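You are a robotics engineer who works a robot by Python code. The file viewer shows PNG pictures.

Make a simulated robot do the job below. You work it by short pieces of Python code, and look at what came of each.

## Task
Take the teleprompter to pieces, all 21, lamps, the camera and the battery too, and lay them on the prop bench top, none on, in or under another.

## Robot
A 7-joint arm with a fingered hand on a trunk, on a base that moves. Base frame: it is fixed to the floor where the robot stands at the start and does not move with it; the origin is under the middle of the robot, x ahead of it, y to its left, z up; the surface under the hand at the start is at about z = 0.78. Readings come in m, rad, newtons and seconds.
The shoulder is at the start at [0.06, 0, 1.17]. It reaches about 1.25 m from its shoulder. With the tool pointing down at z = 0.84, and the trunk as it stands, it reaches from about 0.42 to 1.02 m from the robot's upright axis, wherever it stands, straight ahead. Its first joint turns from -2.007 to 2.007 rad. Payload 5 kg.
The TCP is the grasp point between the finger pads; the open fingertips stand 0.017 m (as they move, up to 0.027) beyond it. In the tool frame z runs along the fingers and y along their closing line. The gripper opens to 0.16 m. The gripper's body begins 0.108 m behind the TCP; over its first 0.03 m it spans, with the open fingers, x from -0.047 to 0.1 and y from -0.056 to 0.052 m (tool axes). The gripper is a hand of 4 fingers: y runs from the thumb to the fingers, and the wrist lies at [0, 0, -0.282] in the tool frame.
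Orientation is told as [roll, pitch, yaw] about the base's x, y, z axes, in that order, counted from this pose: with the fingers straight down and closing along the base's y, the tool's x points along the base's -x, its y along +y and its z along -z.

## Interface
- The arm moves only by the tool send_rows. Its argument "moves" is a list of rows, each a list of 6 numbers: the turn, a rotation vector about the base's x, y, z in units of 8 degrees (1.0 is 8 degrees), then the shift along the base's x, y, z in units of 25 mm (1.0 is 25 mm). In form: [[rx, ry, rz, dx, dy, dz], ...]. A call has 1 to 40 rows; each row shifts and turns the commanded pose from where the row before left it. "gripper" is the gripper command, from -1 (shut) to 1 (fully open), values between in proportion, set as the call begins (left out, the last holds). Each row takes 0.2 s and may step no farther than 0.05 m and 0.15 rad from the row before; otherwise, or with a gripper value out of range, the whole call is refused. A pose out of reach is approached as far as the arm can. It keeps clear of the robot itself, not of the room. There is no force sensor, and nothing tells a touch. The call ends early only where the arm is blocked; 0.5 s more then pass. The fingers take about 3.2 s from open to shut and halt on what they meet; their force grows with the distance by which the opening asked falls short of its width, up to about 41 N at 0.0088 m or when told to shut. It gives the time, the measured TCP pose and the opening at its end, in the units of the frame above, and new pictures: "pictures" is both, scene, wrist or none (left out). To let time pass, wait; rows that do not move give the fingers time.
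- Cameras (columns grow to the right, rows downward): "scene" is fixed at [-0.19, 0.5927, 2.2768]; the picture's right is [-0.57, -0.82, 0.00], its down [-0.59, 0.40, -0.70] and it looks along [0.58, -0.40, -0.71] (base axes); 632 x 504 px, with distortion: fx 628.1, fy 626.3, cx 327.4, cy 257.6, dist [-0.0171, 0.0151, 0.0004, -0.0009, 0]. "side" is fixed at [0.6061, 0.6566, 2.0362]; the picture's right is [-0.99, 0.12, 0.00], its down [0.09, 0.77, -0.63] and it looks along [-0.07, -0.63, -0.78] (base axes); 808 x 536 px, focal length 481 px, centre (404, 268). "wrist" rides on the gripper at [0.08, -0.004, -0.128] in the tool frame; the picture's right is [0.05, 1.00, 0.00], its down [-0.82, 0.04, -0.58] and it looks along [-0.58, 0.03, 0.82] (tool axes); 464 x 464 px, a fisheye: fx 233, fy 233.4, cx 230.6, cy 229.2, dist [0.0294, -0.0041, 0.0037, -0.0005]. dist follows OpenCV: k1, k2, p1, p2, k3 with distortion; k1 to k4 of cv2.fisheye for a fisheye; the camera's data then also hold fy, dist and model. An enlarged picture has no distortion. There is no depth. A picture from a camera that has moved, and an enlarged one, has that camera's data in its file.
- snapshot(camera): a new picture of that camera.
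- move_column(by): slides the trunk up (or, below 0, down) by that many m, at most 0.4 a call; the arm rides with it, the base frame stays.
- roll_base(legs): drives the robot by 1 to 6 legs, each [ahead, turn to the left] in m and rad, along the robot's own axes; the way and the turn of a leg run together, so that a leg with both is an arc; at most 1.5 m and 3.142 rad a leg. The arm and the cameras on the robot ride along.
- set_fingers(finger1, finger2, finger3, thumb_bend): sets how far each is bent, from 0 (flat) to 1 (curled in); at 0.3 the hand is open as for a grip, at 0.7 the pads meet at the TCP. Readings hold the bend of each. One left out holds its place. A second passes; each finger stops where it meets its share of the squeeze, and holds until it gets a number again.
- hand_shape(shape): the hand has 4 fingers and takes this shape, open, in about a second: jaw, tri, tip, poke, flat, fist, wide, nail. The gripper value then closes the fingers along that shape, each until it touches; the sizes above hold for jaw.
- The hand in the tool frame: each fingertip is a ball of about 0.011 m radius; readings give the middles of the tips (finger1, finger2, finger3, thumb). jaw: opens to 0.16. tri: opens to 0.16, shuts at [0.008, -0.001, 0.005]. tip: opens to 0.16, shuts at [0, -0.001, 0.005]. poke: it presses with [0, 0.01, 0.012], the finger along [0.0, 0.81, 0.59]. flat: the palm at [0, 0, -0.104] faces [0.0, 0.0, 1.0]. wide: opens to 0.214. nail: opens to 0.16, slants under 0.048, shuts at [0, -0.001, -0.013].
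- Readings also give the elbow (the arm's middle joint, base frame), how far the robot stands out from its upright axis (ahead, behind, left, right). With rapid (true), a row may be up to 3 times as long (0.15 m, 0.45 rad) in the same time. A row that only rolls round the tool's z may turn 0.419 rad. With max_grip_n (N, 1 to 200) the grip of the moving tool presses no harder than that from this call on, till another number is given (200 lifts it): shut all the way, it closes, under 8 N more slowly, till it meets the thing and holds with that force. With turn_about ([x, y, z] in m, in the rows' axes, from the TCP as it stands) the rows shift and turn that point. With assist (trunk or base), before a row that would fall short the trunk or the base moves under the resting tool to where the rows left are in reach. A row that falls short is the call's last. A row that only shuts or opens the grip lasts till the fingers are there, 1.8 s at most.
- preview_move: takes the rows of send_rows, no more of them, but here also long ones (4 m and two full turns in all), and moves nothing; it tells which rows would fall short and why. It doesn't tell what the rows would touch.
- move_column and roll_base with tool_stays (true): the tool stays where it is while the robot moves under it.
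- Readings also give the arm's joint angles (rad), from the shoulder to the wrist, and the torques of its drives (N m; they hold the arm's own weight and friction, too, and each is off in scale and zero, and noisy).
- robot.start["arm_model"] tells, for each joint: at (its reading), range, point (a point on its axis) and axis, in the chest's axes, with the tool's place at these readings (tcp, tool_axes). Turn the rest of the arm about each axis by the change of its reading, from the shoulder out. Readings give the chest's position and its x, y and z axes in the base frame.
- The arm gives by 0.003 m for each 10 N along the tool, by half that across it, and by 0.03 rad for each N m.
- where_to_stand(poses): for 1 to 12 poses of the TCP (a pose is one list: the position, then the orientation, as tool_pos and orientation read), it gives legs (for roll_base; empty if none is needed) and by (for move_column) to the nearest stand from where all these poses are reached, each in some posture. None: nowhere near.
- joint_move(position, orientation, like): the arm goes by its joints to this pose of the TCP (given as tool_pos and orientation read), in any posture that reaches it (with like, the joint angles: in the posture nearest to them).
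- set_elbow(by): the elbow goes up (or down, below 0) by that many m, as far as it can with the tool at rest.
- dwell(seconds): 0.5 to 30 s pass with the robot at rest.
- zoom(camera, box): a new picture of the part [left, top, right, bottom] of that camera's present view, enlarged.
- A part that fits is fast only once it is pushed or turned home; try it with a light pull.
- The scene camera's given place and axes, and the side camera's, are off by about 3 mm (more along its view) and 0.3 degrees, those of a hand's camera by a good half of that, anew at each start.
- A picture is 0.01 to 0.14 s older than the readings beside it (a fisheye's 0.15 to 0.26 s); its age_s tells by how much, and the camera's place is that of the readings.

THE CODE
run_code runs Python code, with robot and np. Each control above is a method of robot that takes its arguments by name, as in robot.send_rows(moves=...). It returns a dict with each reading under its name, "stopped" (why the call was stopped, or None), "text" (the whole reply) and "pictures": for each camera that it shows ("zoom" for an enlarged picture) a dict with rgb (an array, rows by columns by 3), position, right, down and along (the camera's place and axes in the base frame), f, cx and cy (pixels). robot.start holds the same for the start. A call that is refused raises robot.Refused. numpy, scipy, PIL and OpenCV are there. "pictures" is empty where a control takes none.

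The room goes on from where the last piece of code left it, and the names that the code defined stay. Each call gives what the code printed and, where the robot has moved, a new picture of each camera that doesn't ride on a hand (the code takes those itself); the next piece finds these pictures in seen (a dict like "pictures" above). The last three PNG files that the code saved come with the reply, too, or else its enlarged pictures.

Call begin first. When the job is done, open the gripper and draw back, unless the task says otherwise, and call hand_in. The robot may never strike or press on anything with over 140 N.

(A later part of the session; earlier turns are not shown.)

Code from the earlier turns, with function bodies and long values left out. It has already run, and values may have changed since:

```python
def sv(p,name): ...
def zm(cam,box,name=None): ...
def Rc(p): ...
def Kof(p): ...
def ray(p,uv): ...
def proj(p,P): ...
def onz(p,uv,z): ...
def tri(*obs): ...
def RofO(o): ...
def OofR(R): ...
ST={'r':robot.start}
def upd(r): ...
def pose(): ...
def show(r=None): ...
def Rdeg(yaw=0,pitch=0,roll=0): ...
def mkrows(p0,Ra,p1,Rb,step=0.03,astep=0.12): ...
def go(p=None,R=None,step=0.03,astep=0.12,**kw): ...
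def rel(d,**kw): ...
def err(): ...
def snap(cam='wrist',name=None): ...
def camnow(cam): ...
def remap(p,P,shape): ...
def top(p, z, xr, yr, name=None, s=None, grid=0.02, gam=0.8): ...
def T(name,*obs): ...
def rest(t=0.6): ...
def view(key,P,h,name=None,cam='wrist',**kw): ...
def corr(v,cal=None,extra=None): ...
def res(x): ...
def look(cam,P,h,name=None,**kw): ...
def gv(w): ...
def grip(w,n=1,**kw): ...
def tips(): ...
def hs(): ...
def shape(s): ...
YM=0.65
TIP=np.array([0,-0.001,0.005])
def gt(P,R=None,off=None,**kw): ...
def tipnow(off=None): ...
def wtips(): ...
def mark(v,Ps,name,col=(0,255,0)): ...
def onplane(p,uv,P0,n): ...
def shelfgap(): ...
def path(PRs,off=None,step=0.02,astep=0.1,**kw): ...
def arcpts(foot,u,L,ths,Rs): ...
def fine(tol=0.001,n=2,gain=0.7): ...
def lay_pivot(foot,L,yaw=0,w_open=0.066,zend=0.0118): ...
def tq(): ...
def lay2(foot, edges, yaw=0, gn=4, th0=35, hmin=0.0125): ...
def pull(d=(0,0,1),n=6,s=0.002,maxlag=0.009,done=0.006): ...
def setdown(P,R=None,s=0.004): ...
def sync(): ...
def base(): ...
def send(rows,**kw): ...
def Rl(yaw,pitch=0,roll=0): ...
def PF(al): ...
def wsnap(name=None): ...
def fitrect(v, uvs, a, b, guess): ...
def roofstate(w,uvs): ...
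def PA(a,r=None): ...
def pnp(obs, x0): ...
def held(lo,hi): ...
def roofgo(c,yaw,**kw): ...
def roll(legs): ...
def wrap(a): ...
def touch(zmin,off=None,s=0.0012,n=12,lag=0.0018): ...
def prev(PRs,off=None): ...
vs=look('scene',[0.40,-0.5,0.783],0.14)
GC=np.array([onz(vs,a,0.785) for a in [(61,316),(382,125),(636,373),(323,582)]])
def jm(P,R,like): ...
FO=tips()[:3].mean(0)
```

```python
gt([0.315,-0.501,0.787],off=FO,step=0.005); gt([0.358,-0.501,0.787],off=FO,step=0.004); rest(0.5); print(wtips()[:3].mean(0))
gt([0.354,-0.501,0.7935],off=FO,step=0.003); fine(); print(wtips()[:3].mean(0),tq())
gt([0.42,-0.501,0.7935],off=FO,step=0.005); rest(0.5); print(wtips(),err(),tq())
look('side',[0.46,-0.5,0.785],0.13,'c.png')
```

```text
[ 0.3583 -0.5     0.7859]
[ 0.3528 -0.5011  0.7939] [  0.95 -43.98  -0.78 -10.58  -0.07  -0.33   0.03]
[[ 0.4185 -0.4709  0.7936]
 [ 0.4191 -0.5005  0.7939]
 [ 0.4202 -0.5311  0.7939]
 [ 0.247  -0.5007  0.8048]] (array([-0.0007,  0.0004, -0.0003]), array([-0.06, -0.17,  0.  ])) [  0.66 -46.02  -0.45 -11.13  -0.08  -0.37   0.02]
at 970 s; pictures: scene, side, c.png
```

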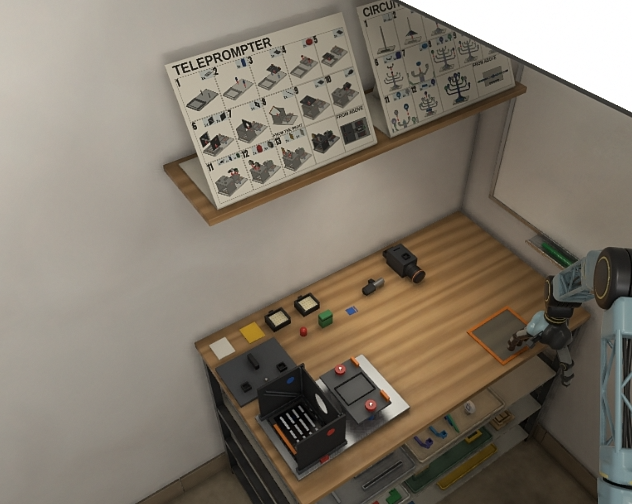

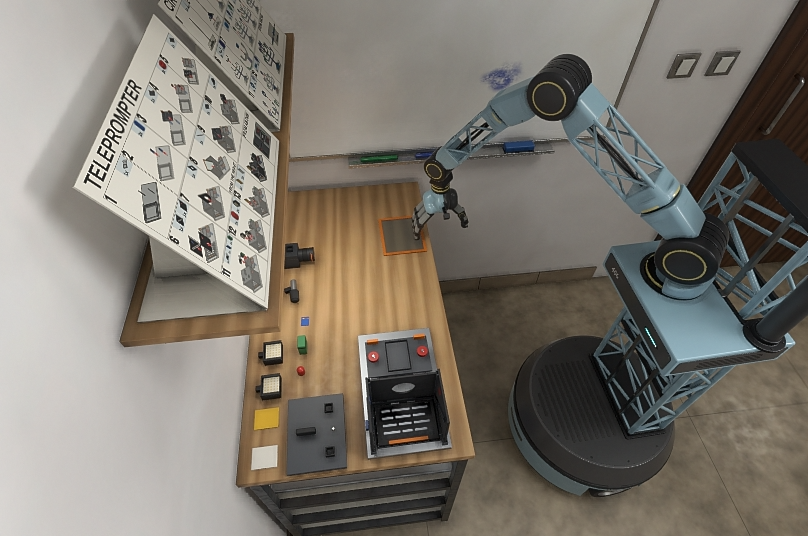

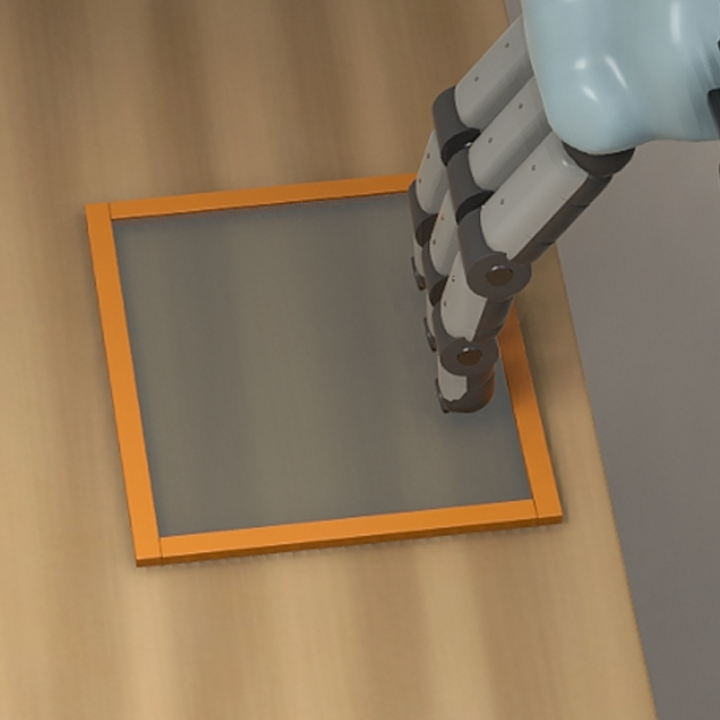

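```python
rel([0,0,0.02],step=0.01); gt([0.46,-0.34,0.81],off=FO); gt([0.46,-0.34,0.795],off=FO,step=0.005); fine(); touch(0.786,off=FO,s=0.001); print(wtips())
ZP=tipnow(FO)[2]; rel([0,0,0.02]); print(ZP)
```

```text
[(0.7934, 0.0, -0.5), (0.7925, 0.0001, -0.9), (0.7909, -0.0005, -0.5), (0.7904, 0.0, 0.1), (0.7905, 0.0011, -0.4), (0.7898, 0.001, 0.5), (0.7897, 0.0019, 1.9)]
[[ 0.4621 -0.3104  0.7906]
 [ 0.4624 -0.34    0.791 ]
 [ 0.4622 -0.371   0.79  ]
 [ 0.289  -0.3406  0.8007]]
0.789655236207287
at 985 s; pictures: scene, side
```

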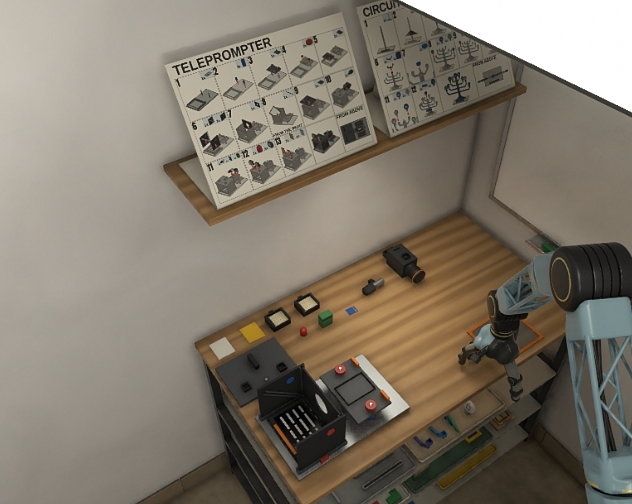

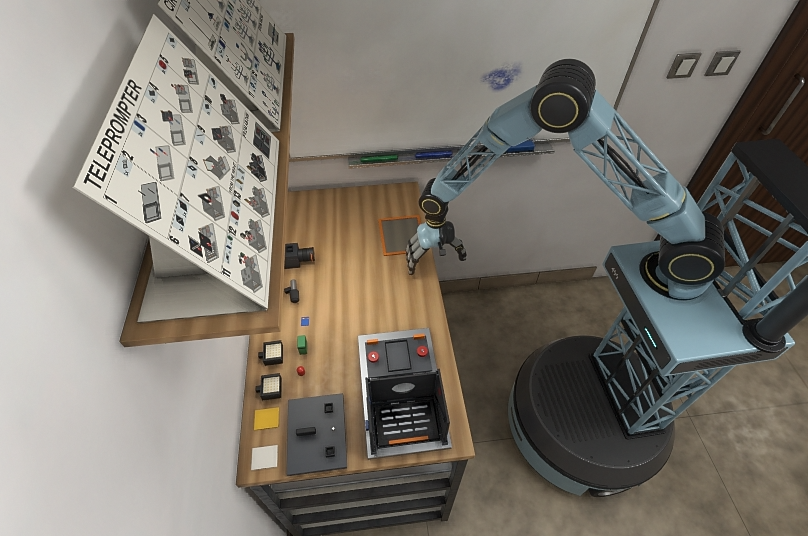

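```python
def push(x0,x1,y,z=0.7908,seg=0.04,y1=None):
    y1=y if y1 is None else y1
    gt([x0,y,0.81],off=FO); gt([x0,y,z+0.003],off=FO,step=0.006); rest(0.5); rel([0,0,z-tipnow(FO)[2]]); rest(0.5)
    n=int(np.ceil((x1-x0)/seg)); out=[]
    for i in range(n):
        dz=float(np.clip((z-tipnow(FO)[2])*0.7,-0.002,0.002))
        rel([0,0,dz]); rel([(x1-x0)/n,(y1-y)/n,0],step=0.006); rest(0.5); out.append(np.r_[tipnow(FO),err()[0][[0,2]]])
        if abs(err()[0][0])>0.005: print('resistance'); break
    print(np.array(out)); rel([-0.005,0,0]); rel([0,0,0.03],step=0.015)
push(0.372,0.50,-0.502)
rest(); look('scene',[0.58,-0.5,0.785],0.2,'c.png')
```

```text
[[ 0.4033 -0.5039  0.791  -0.0006 -0.0007]
 [ 0.4368 -0.5002  0.79    0.0009 -0.0015]
 [ 0.4661 -0.503   0.7913 -0.0018 -0.0008]
 [ 0.4992 -0.5024  0.7912 -0.0007 -0.0006]]
at 1001 s; pictures: scene, side, c.png
```

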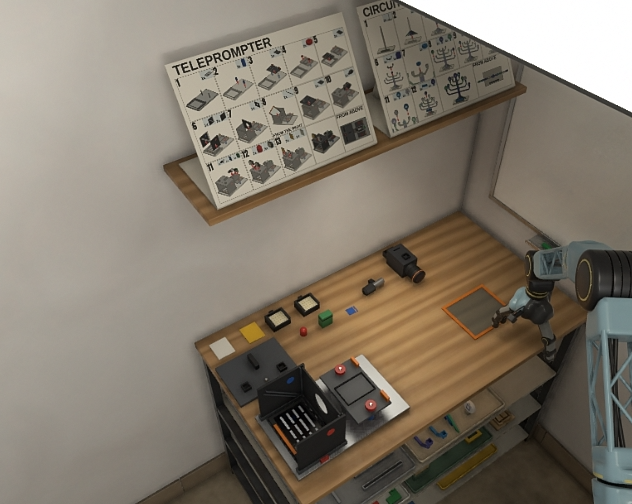

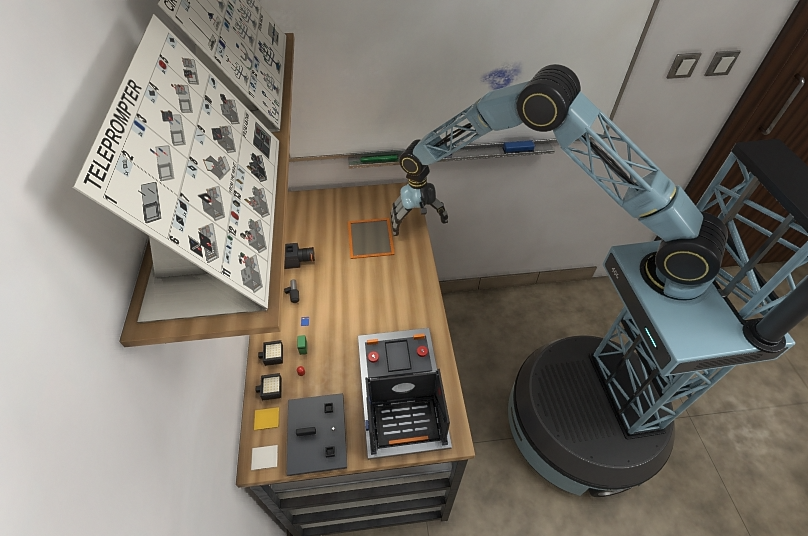

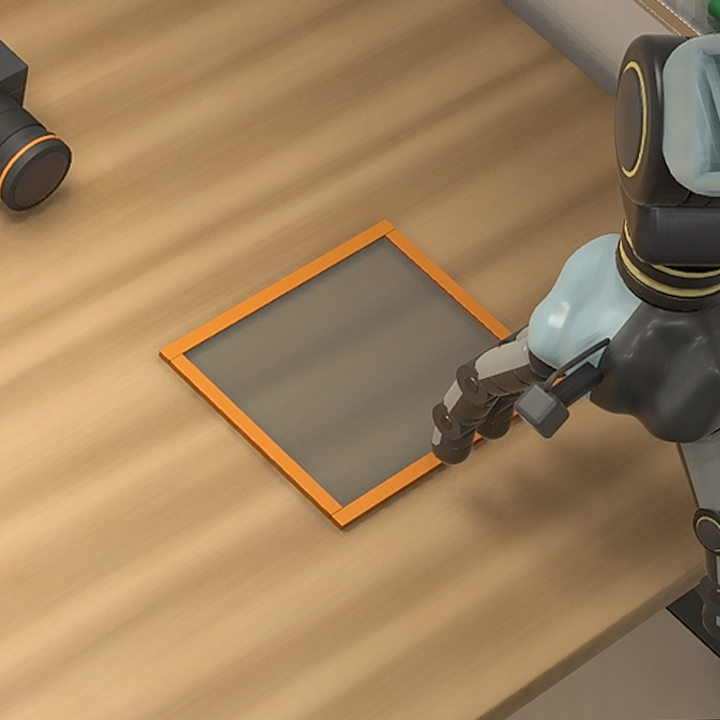

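```python
import inspect
print(FO, TIP)
show()
```

```text
[0.     0.0855 0.0068] [ 0.    -0.001  0.005]
t 1000.9 pos [ 0.4096 -0.5036  0.8356] ori [ -3.4  -0.1 -89.7] w 0.1486 stop None q [ 0.7   0.93 -0.02  1.47 -0.04  0.78 -0.65]
at 1001 s; pictures: none, as the robot has not moved
```

```python
a=snap('scene','a.png'); b=snap('side','b.png')
v=look('side',[0.62,-0.45,0.78],0.35,'c.png')
top(v,0.785,(0.36,0.99),(-0.80,-0.10),'c.png',grid=0.05)
print(tipnow(FO), base())
```

```text
[ 0.4945 -0.5032  0.8237] [-0.2347 -0.0235  0.037 ]
at 1001 s; pictures: a.png, b.png, c.png
```

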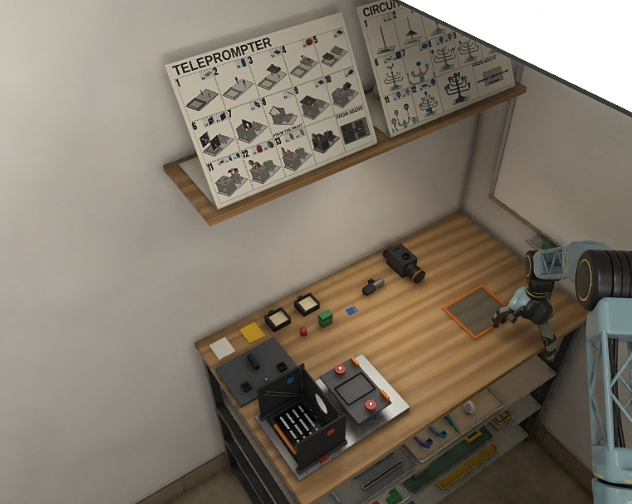

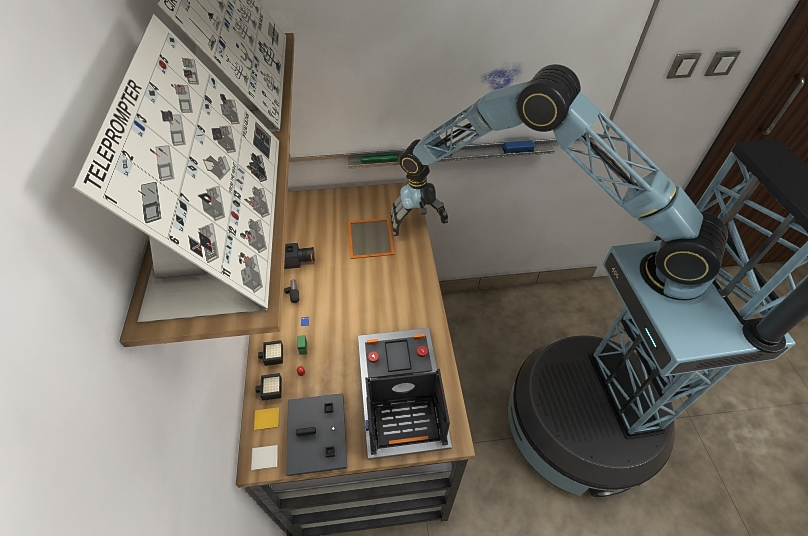

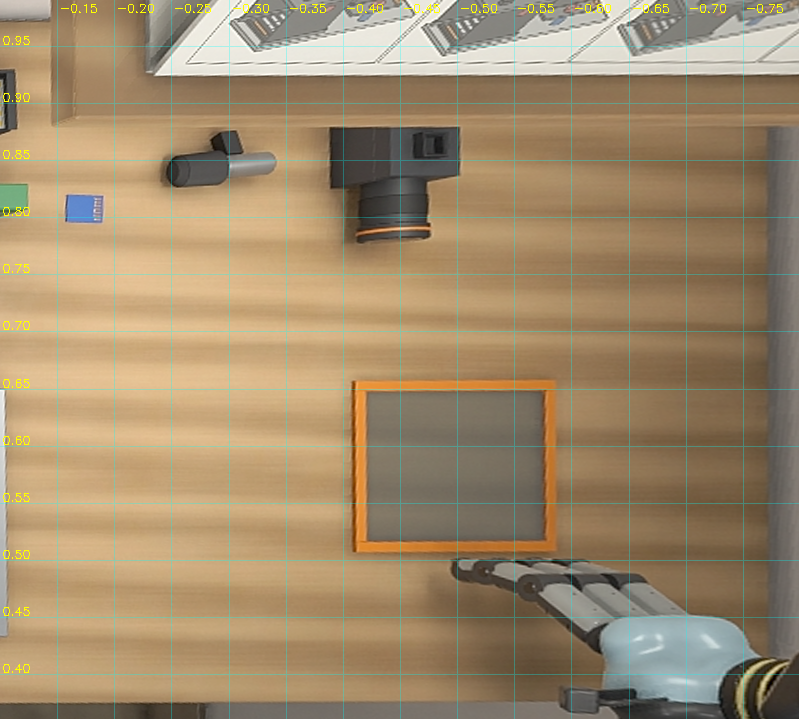

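```python
print(wtips())
push(0.49,0.585,-0.499)
rest(0.5)
v=look('side',[0.62,-0.45,0.78],0.35)
top(v,0.785,(0.36,0.99),(-0.80,-0.10),'c.png',grid=0.05)
```

```text
[[ 0.4951 -0.4736  0.8248]
 [ 0.4934 -0.5029  0.8246]
 [ 0.4954 -0.5337  0.8241]
 [ 0.3223 -0.5035  0.8366]]
[[ 0.5213 -0.499   0.7898 -0.0003 -0.0016]
 [ 0.5516 -0.4992  0.7901 -0.0017 -0.0021]
 [ 0.5841 -0.5001  0.7926 -0.0008 -0.0002]]
at 1013 s; pictures: scene, side, c.png
```

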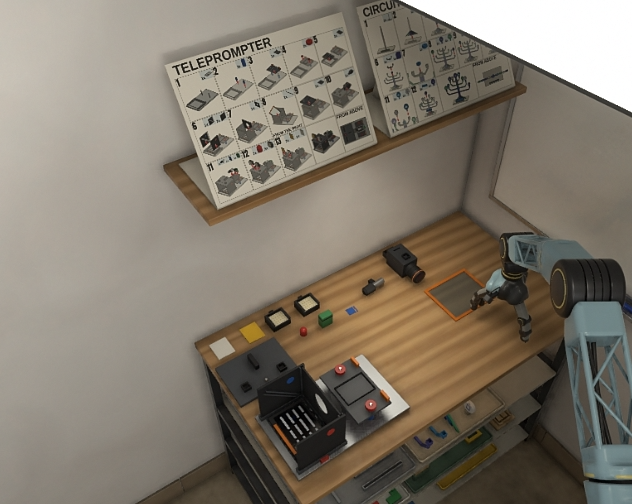

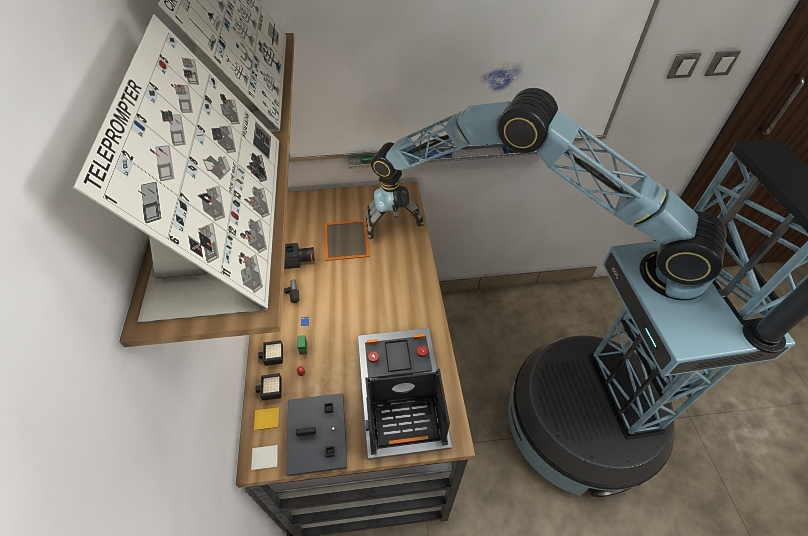

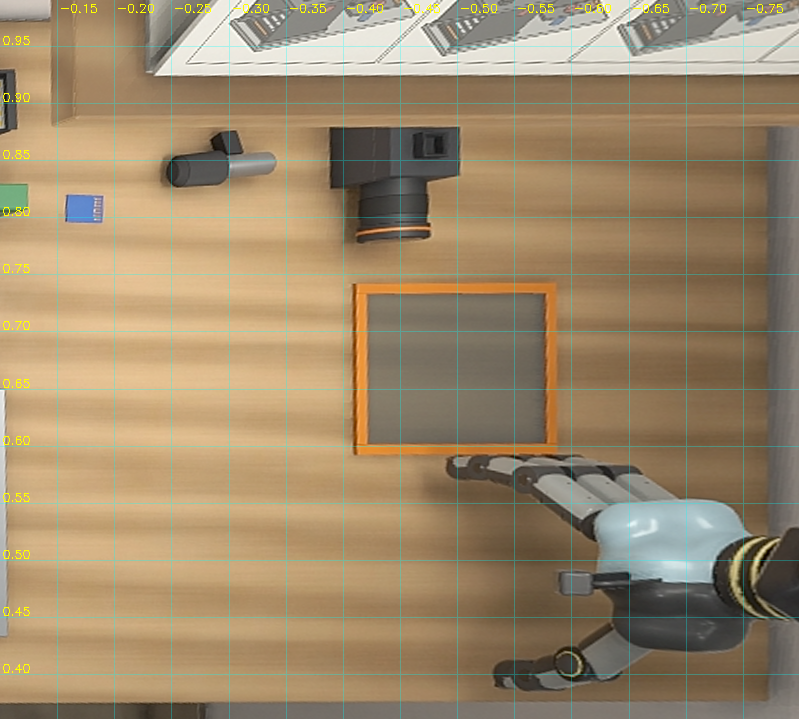

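```python
gt([0.50,-0.45,0.98],Rl(-90),step=0.03)
rest(0.6)
v=look('side',[0.54,0.12,0.86],0.16,'a.png')
v2=look('scene',[0.54,0.14,0.86],0.16,'b.png')
show()
```

```text
t 1015.4 pos [ 0.5001 -0.452   0.9839] ori [ -0.2   0.2 -90.3] w 0.1485 stop None q [ 0.61  0.81  0.01  1.33 -0.    1.   -0.56]
at 1015 s; pictures: scene, side, a.png, b.png
```

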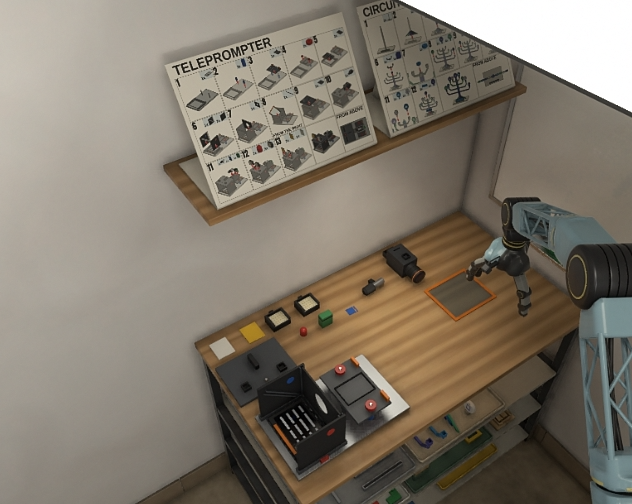

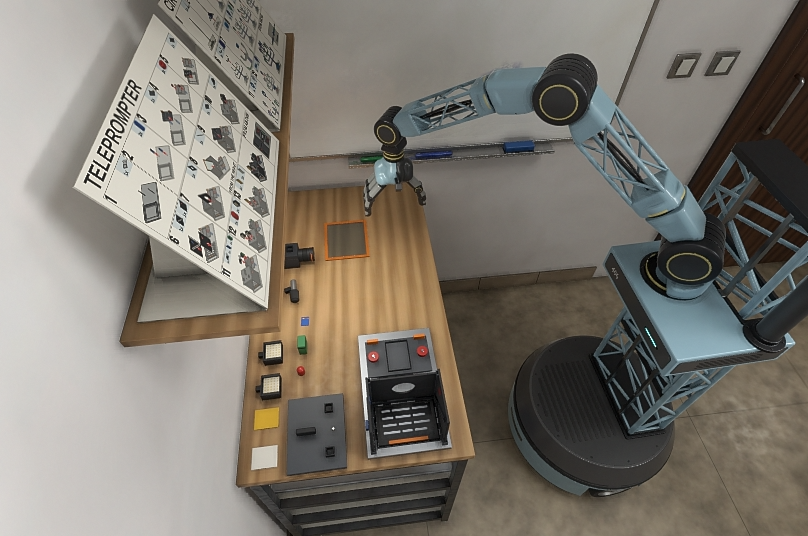

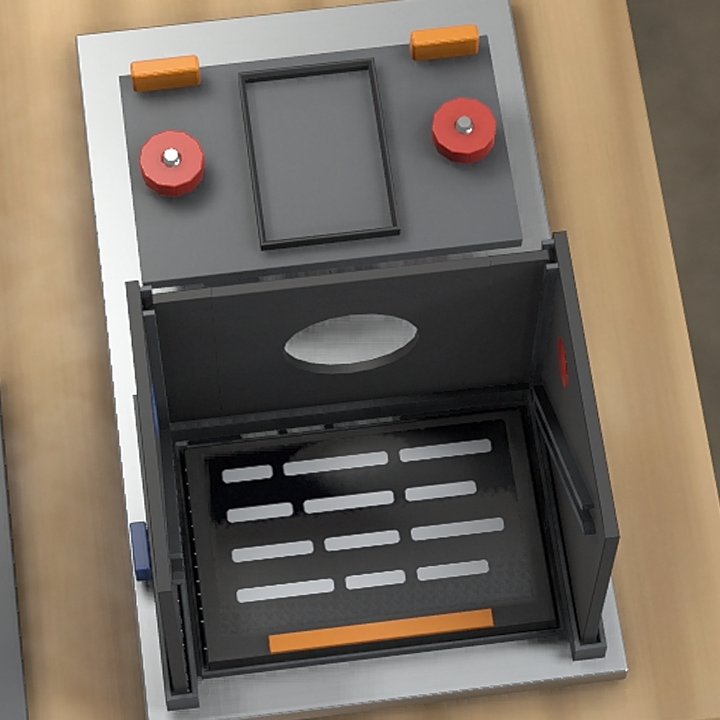

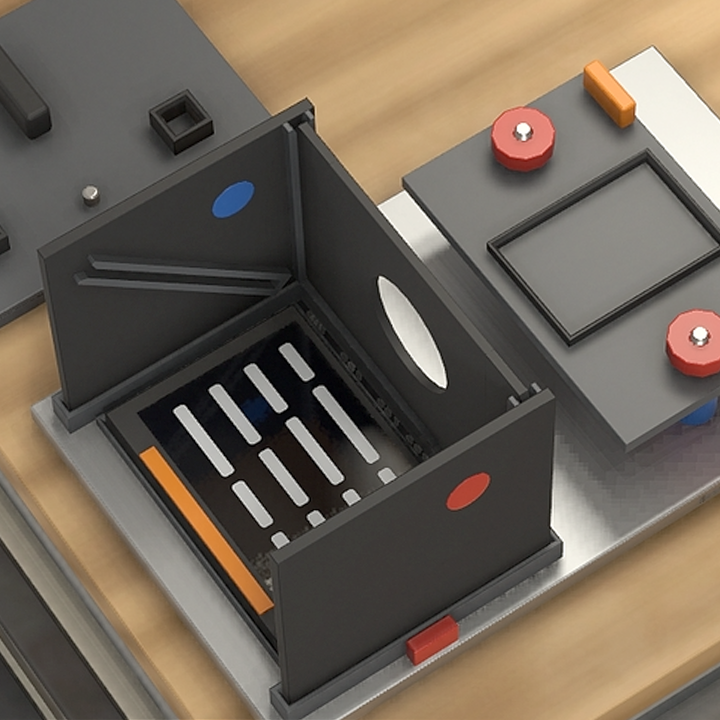

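```python
grip(0.04,max_grip_n=30)
path([([0.50,-0.30,1.04],Rl(-60)),([0.5385,0.1175,1.04],Rl(YM))],step=0.03,astep=0.12)
gt([0.5385,0.1175,0.975],Rl(YM)); fine()
show(); print(wtips())
w=wsnap()
Ps=[[0.453,0.1165,0.9345],[0.624,0.1185,0.9345],[0.5385,0.1175,0.9345],[0.447,0.108,0.9345],[0.63,0.110,0.9345]]
v=look('wrist',[0.5385,0.1175,0.9345],0.12)
mark(v,Ps,'a.png')
v=look('side',[0.5385,0.1175,0.9345],0.12)
mark(v,Ps,'b.png')
```

```text
t 1025.7 pos [0.5387 0.118  0.9807] ori [-0.1  0.   0.4] w 0.0399 stop None q [ 0.11  0.72  0.39  1.59 -0.33  0.9  -1.14]
[[0.5087 0.1481 0.9749]
 [0.5393 0.1483 0.9752]
 [0.5688 0.1485 0.9752]
 [0.5386 0.0855 0.9772]]
at 1026 s; pictures: scene, side, a.png, b.png
```

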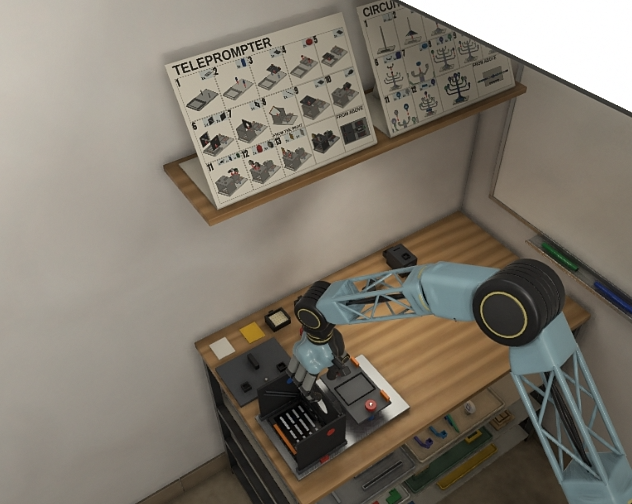

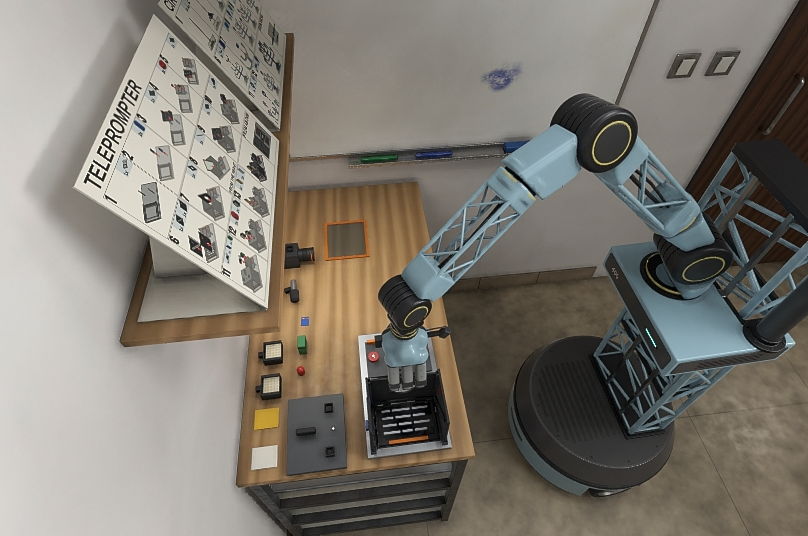

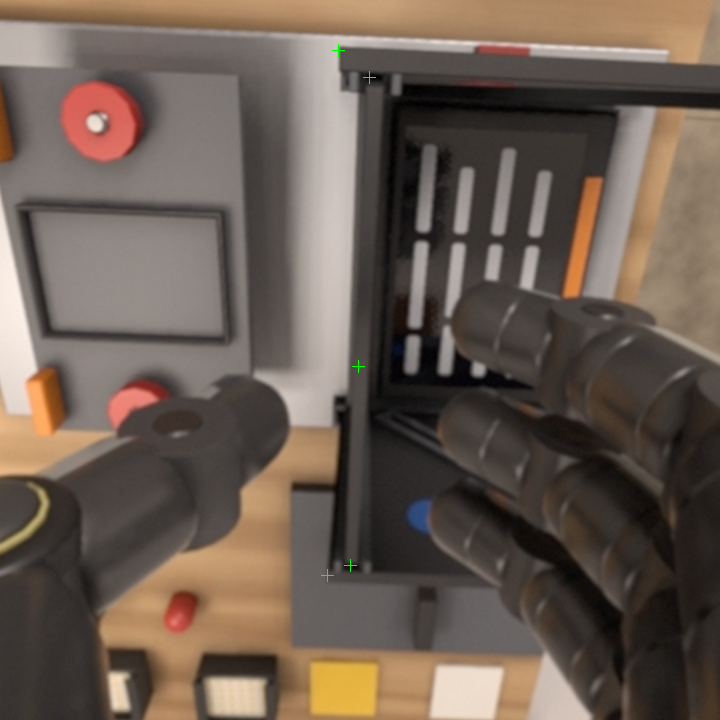

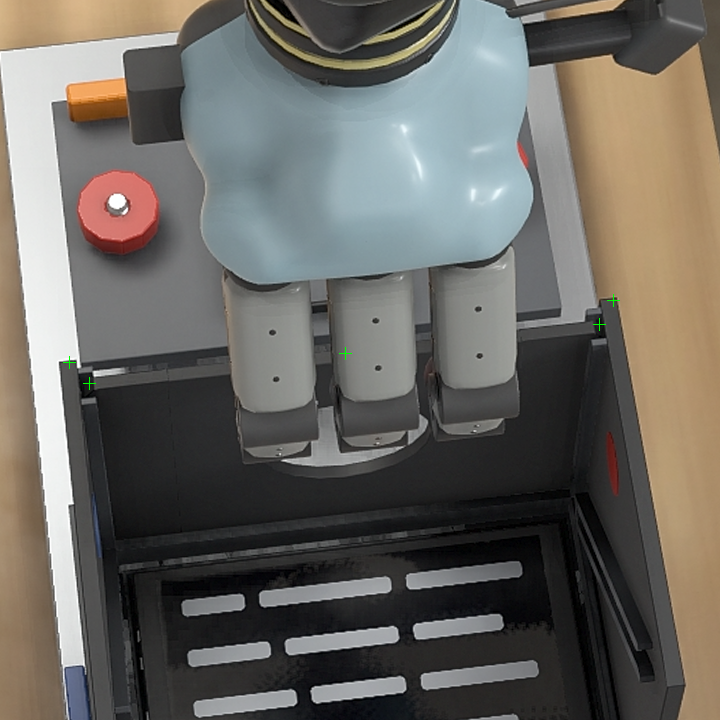

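```python
v=look('side',[0.5385,0.1175,0.9345],0.12)
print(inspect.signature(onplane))
gt([0.5385,0.1172,0.9185],step=0.012); fine()
print(tipnow(),wtips())
grip(0.016,n=2); grip(0.008,n=2); rest(0.5); print(ST['r']['gripper_width'],err(),wtips())
grip(0.002,n=2); rest(0.5); print(ST['r']['gripper_width'],err())
send([[0]*6]*2,gripper=-1,max_grip_n=30); rest(0.6); print(ST['r']['gripper_width'],err(),wtips(),tq())
mv=pull(n=6)
rest(0.5)
v=look('side',[0.54,0.14,0.87],0.13,'a.png')
v2=look('scene',[0.54,0.14,0.87],0.13,'b.png')
```

```text
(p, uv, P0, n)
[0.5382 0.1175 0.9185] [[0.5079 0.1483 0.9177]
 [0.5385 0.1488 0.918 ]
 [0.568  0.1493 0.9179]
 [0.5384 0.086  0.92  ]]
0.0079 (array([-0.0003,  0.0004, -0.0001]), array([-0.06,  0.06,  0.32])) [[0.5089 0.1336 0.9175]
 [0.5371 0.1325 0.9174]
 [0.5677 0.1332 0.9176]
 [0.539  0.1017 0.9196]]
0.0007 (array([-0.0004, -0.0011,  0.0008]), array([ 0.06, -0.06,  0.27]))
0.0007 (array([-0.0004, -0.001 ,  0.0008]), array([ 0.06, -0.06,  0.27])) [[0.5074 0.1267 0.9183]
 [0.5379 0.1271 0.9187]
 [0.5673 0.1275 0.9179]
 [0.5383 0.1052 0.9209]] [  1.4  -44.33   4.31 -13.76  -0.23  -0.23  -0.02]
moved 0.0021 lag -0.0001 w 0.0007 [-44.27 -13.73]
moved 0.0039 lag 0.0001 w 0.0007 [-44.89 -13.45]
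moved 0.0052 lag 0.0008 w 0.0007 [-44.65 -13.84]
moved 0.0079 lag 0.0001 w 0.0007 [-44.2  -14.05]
at 1041 s; pictures: scene, side, a.png, b.png
```

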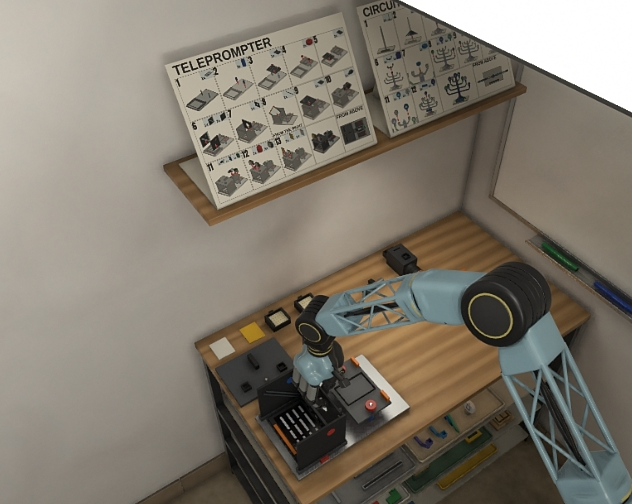

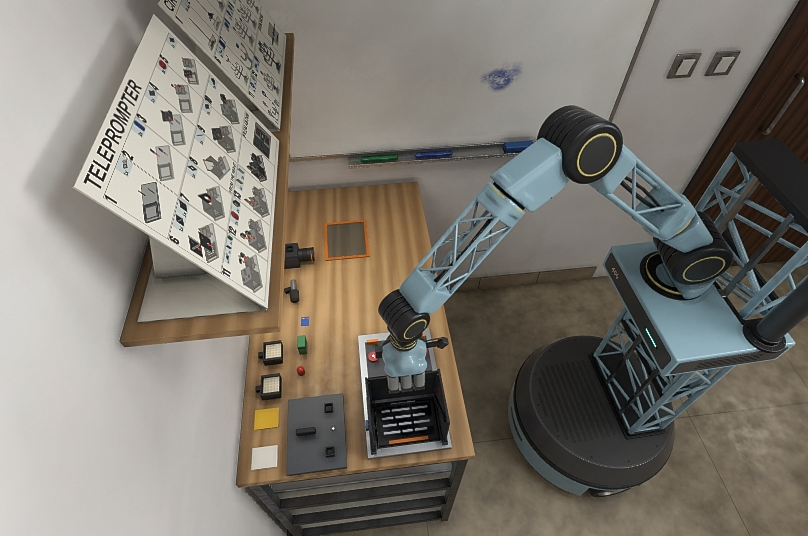

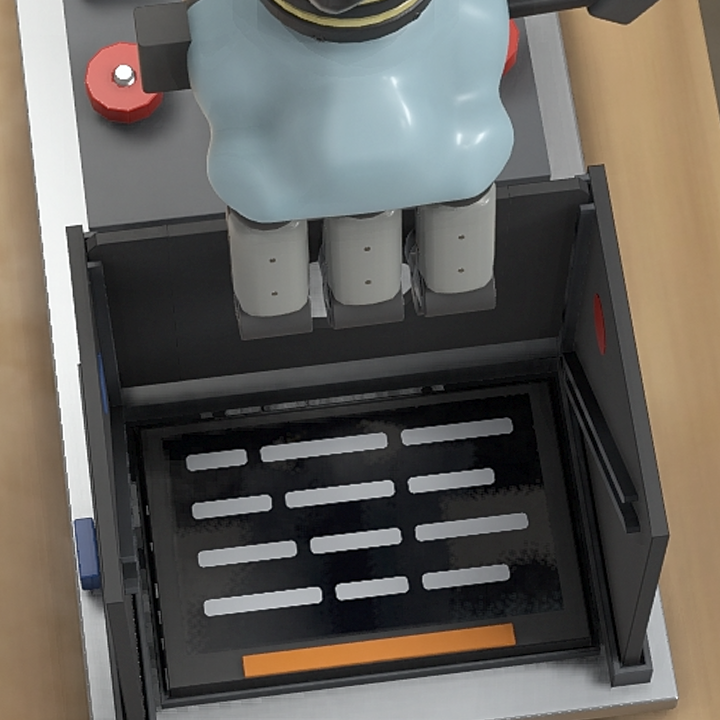

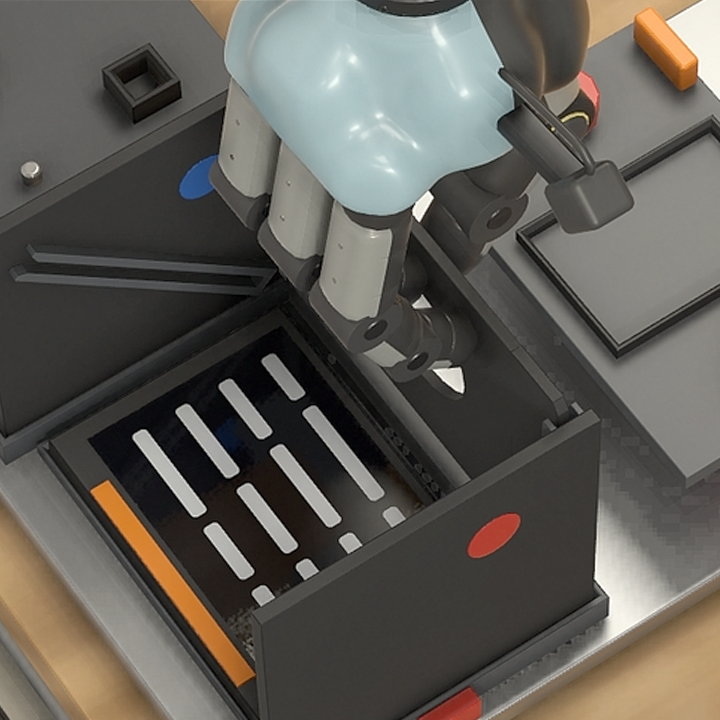

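```python
for i in range(4):
    rel([0,0,0.02],step=0.005); rest(0.5); print(tipnow(),err(),ST['r']['gripper_width'],tq()[[1,3]])
    if abs(err()[0][2])>0.004: break
v=look('side',[0.54,0.14,0.90],0.15,'a.png')
v2=look('scene',[0.54,0.14,0.90],0.15,'b.png')
```

```text
[0.5387 0.1172 0.9481] (array([0.0002, 0.    , 0.0016]), array([ 0.06, -0.06,  0.27])) 0.0007 [-43.95 -13.93]
[0.5372 0.1168 0.9677] (array([-0.0013, -0.0004,  0.0012]), array([0.11, 0.06, 0.27])) 0.0007 [-43.23 -14.54]
[0.5361 0.1176 0.9867] (array([-0.0024,  0.0004,  0.0002]), array([ 0.06, -0.06,  0.27])) 0.0007 [-42.88 -14.67]
[0.5382 0.1172 1.0076] (array([-0.0003,  0.    ,  0.0011]), array([0.06, 0.06, 0.27])) 0.0007 [-42.67 -15.  ]
at 1048 s; pictures: scene, side, a.png, b.png
```

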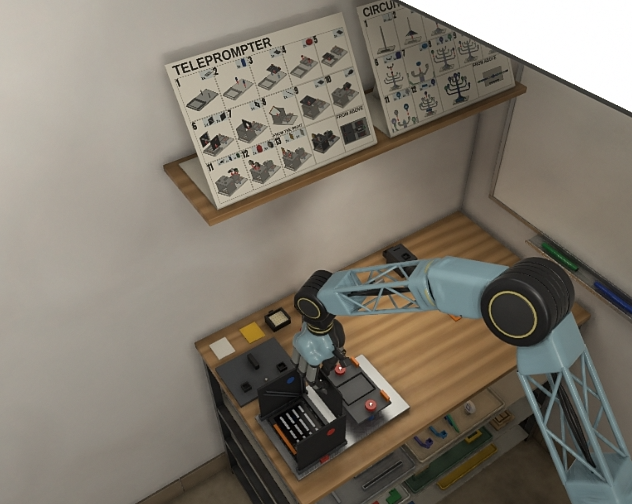

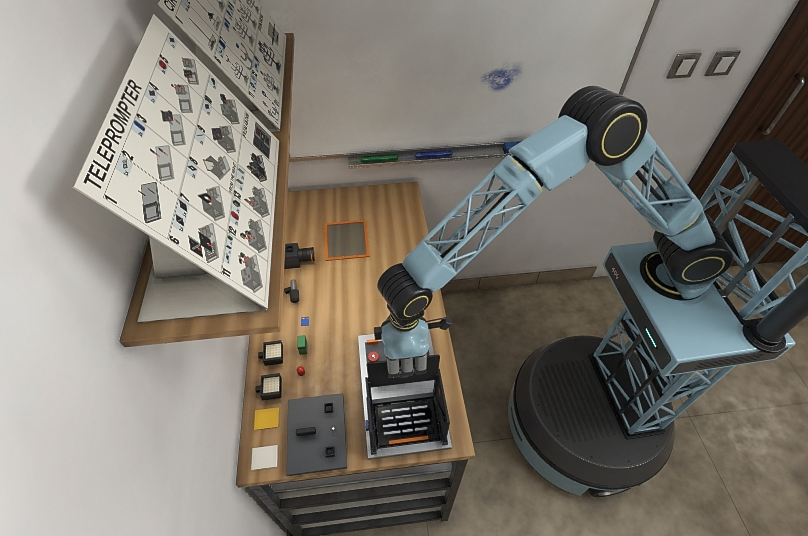

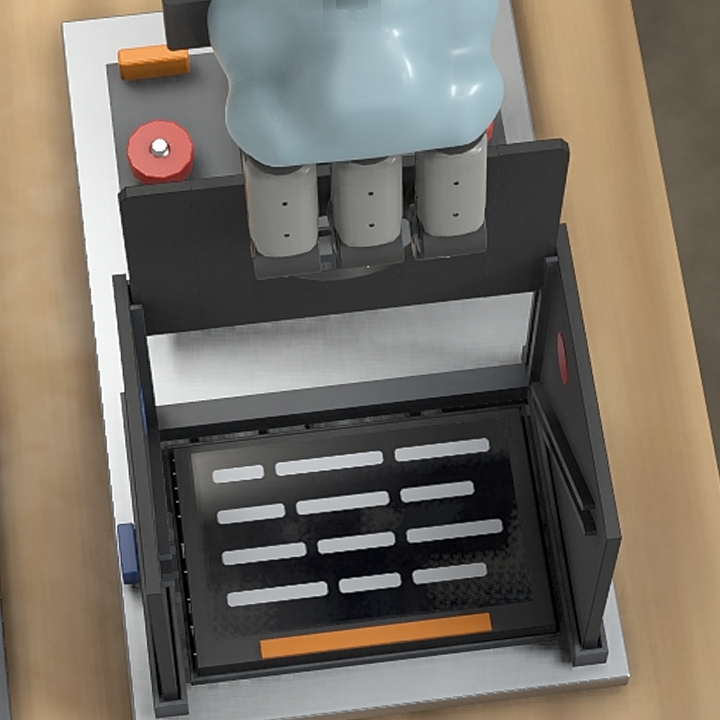

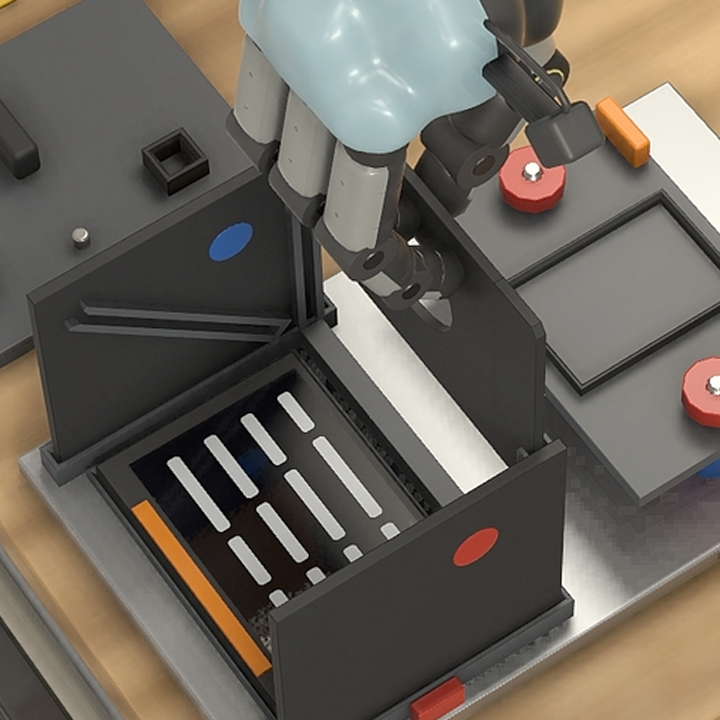

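```python
for i in range(3):
    rel([0,0,0.025],step=0.006); rest(0.5); print(tipnow(),err(),ST['r']['gripper_width'],tq()[[1,3]])
rel([0,0,0.02],step=0.01); rest(0.6)
print(tipnow())
v=look('side',[0.54,0.12,1.0],0.16,'a.png')
v2=look('scene',[0.54,0.12,1.0],0.16,'b.png')
w=wsnap('c.png')
```

```text
[0.5381 0.1173 1.0312] (array([-0.0004,  0.0001, -0.0003]), array([0.06, 0.06, 0.27])) 0.0007 [-42.01 -15.65]
[0.5392 0.1163 1.0586] (array([ 0.0007, -0.0009,  0.0021]), array([-0.  ,  0.06,  0.27])) 0.0007 [-41.66 -15.66]
[0.5356 0.1168 1.0821] (array([-0.0029, -0.0004,  0.0006]), array([-0.  ,  0.06,  0.27])) 0.0007 [-41.15 -15.94]
[0.5378 0.117  1.1014]
at 1055 s; pictures: scene, side, a.png, b.png, c.png
```

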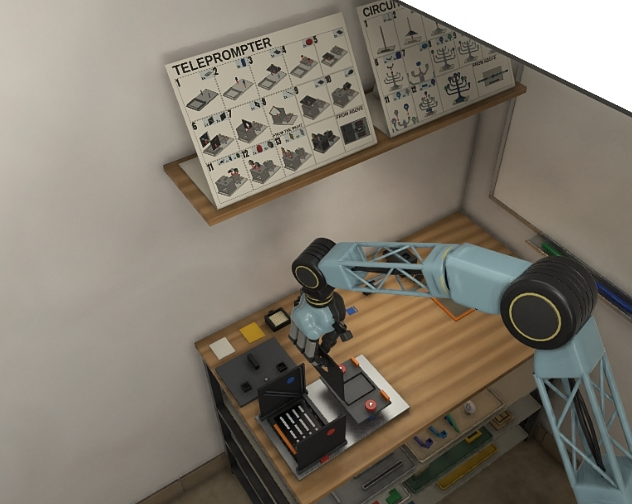

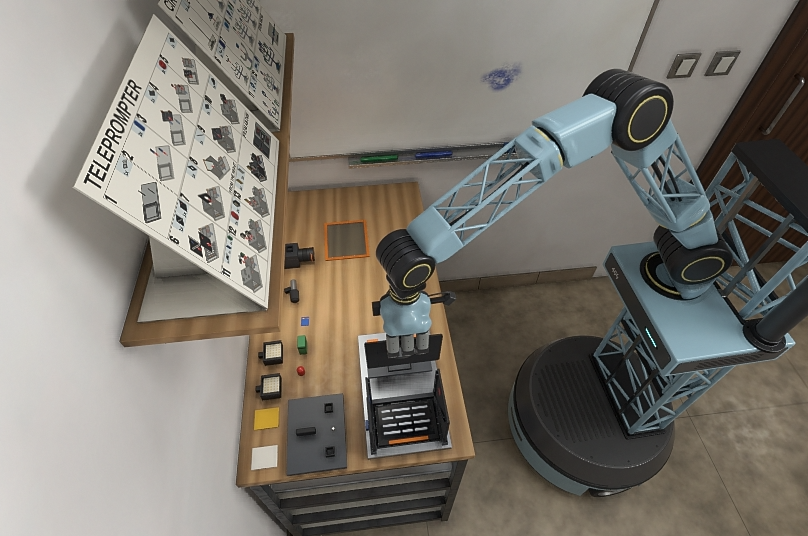

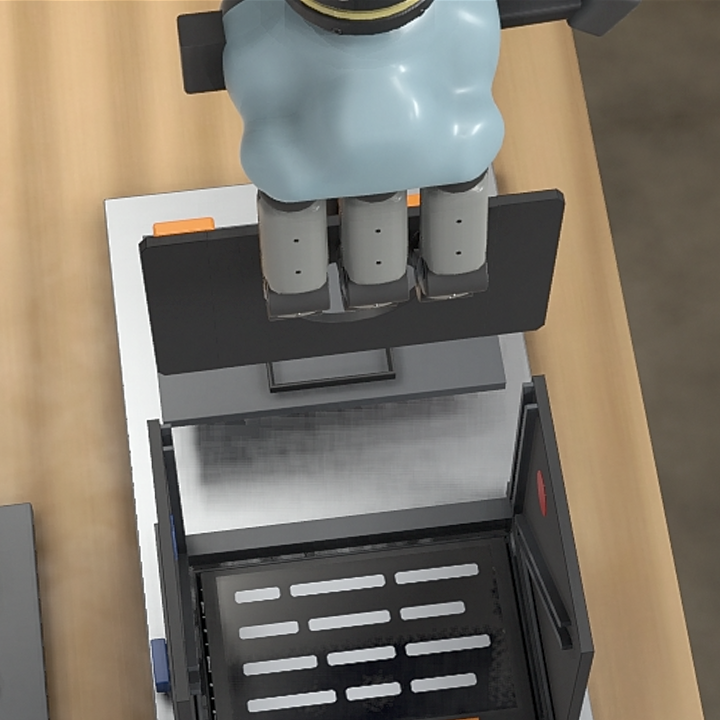

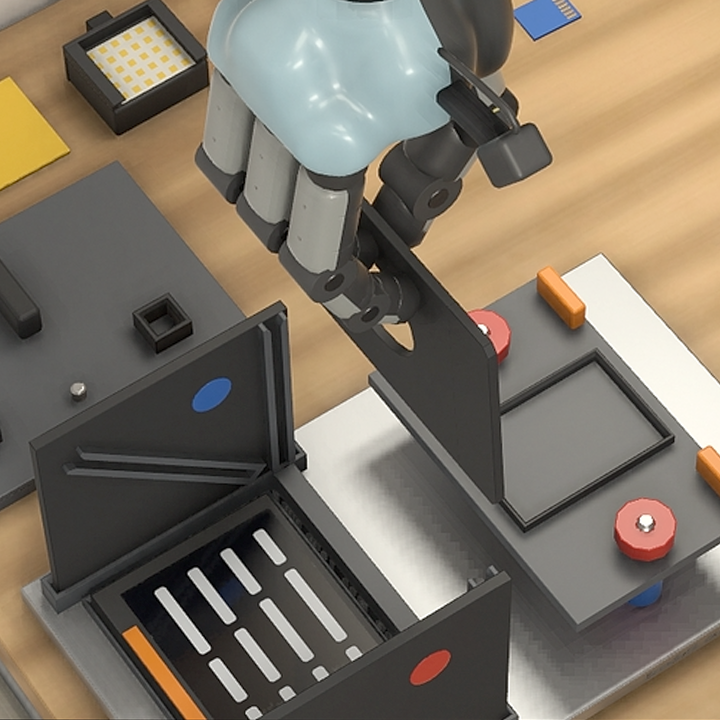

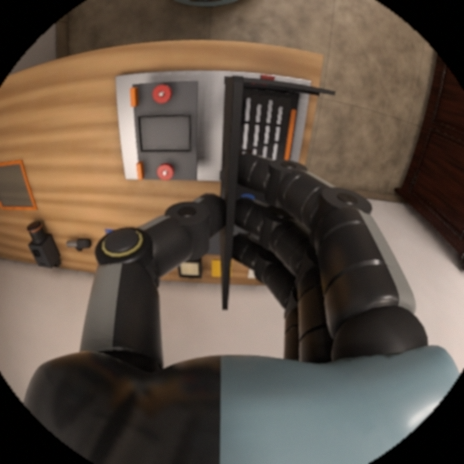

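```python
for uv in [(563,197),(545,327),(140,243),(159,374)]:
    print(onplane(v,uv,[0.54,0.119,1.0],[0,1,0]))
for uv in [(490,358),(495,500)]:
    print(onplane(v2,uv,[0.54,0.119,1.0],[0,1,0]))
yl=-0.30
prev([([0.50,-0.10,1.10],Rl(-45)),([0.50,yl,1.0],Rl(-90,0,30)),([0.41,yl,0.91],Rl(-90,0,65)),([0.37,yl,0.86],Rl(-90,0,85)),([0.355,yl,0.828],Rl(-90,0,93)),([0.355,yl,0.7845],Rl(-90,0,92))])
```

```text
[0.4528 0.119  1.1178]
[0.4525 0.119  1.0057]
[0.6252 0.119  1.115 ]
[0.6247 0.119  0.999 ]
[0.4525 0.119  1.1103]
[0.4458 0.119  1.0101]
7 every row is in reach
fingertips at the last pose, as now bent (base frame): [[0.355, -0.27, 0.796], [0.355, -0.3, 0.796], [0.355, -0.33, 0.796], [0.353, -0.3, 0.774]]
at 1055 s; pictures: scene, side
```

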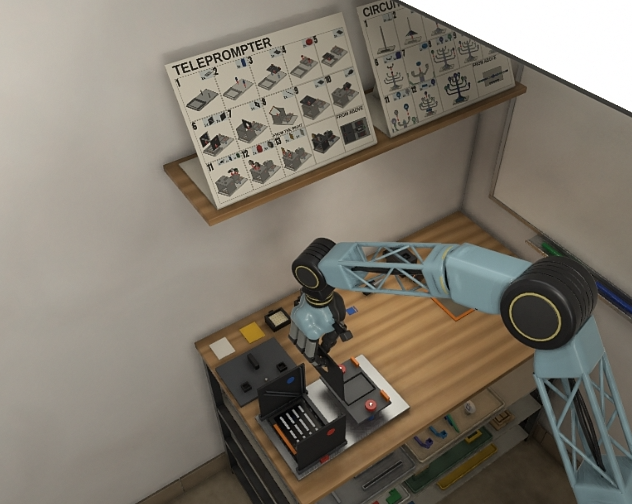

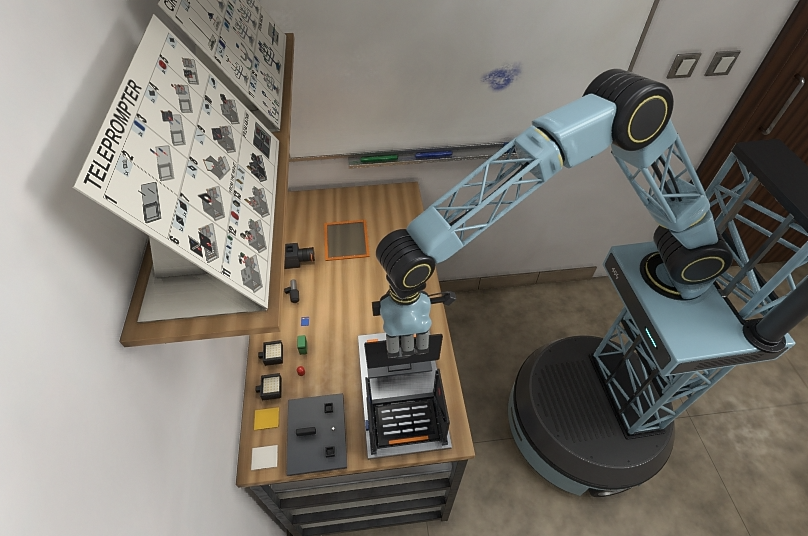

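```python
yl=-0.29
path([([0.50,-0.10,1.10],Rl(-45)),([0.50,yl,1.0],Rl(-90,0,30))],step=0.02,astep=0.07)
rest(0.5); print(ST['r']['gripper_width']); show()
path([([0.41,yl,0.91],Rl(-90,0,65)),([0.37,yl,0.86],Rl(-90,0,85))],step=0.015,astep=0.06)
rest(0.6); show(); print(wtips())
v=look('side',[0.40,yl,0.85],0.15,'a.png')
v2=look('scene',[0.40,yl,0.85],0.15,'b.png')
w=wsnap('c.png')
```

```text
0.0007
t 1060.7 pos [ 0.4987 -0.2895  1.0048] ori [ 29.6  -0.3 -90. ] w 0.0007 stop None q [ 0.75  0.52  0.31  1.97  0.33  0.22 -0.78]
t 1065.9 pos [ 0.3662 -0.2906  0.8614] ori [ 85.    0.1 -90.2] w 0.0007 stop None q [ 1.59  1.41  0.67  2.31 -1.   -1.04 -0.74]
[[ 0.3731 -0.2601  0.8709]
 [ 0.3726 -0.2906  0.8708]
 [ 0.3726 -0.3206  0.8701]
 [ 0.3685 -0.2906  0.8492]]
at 1066 s; pictures: scene, side, a.png, b.png, c.png
```

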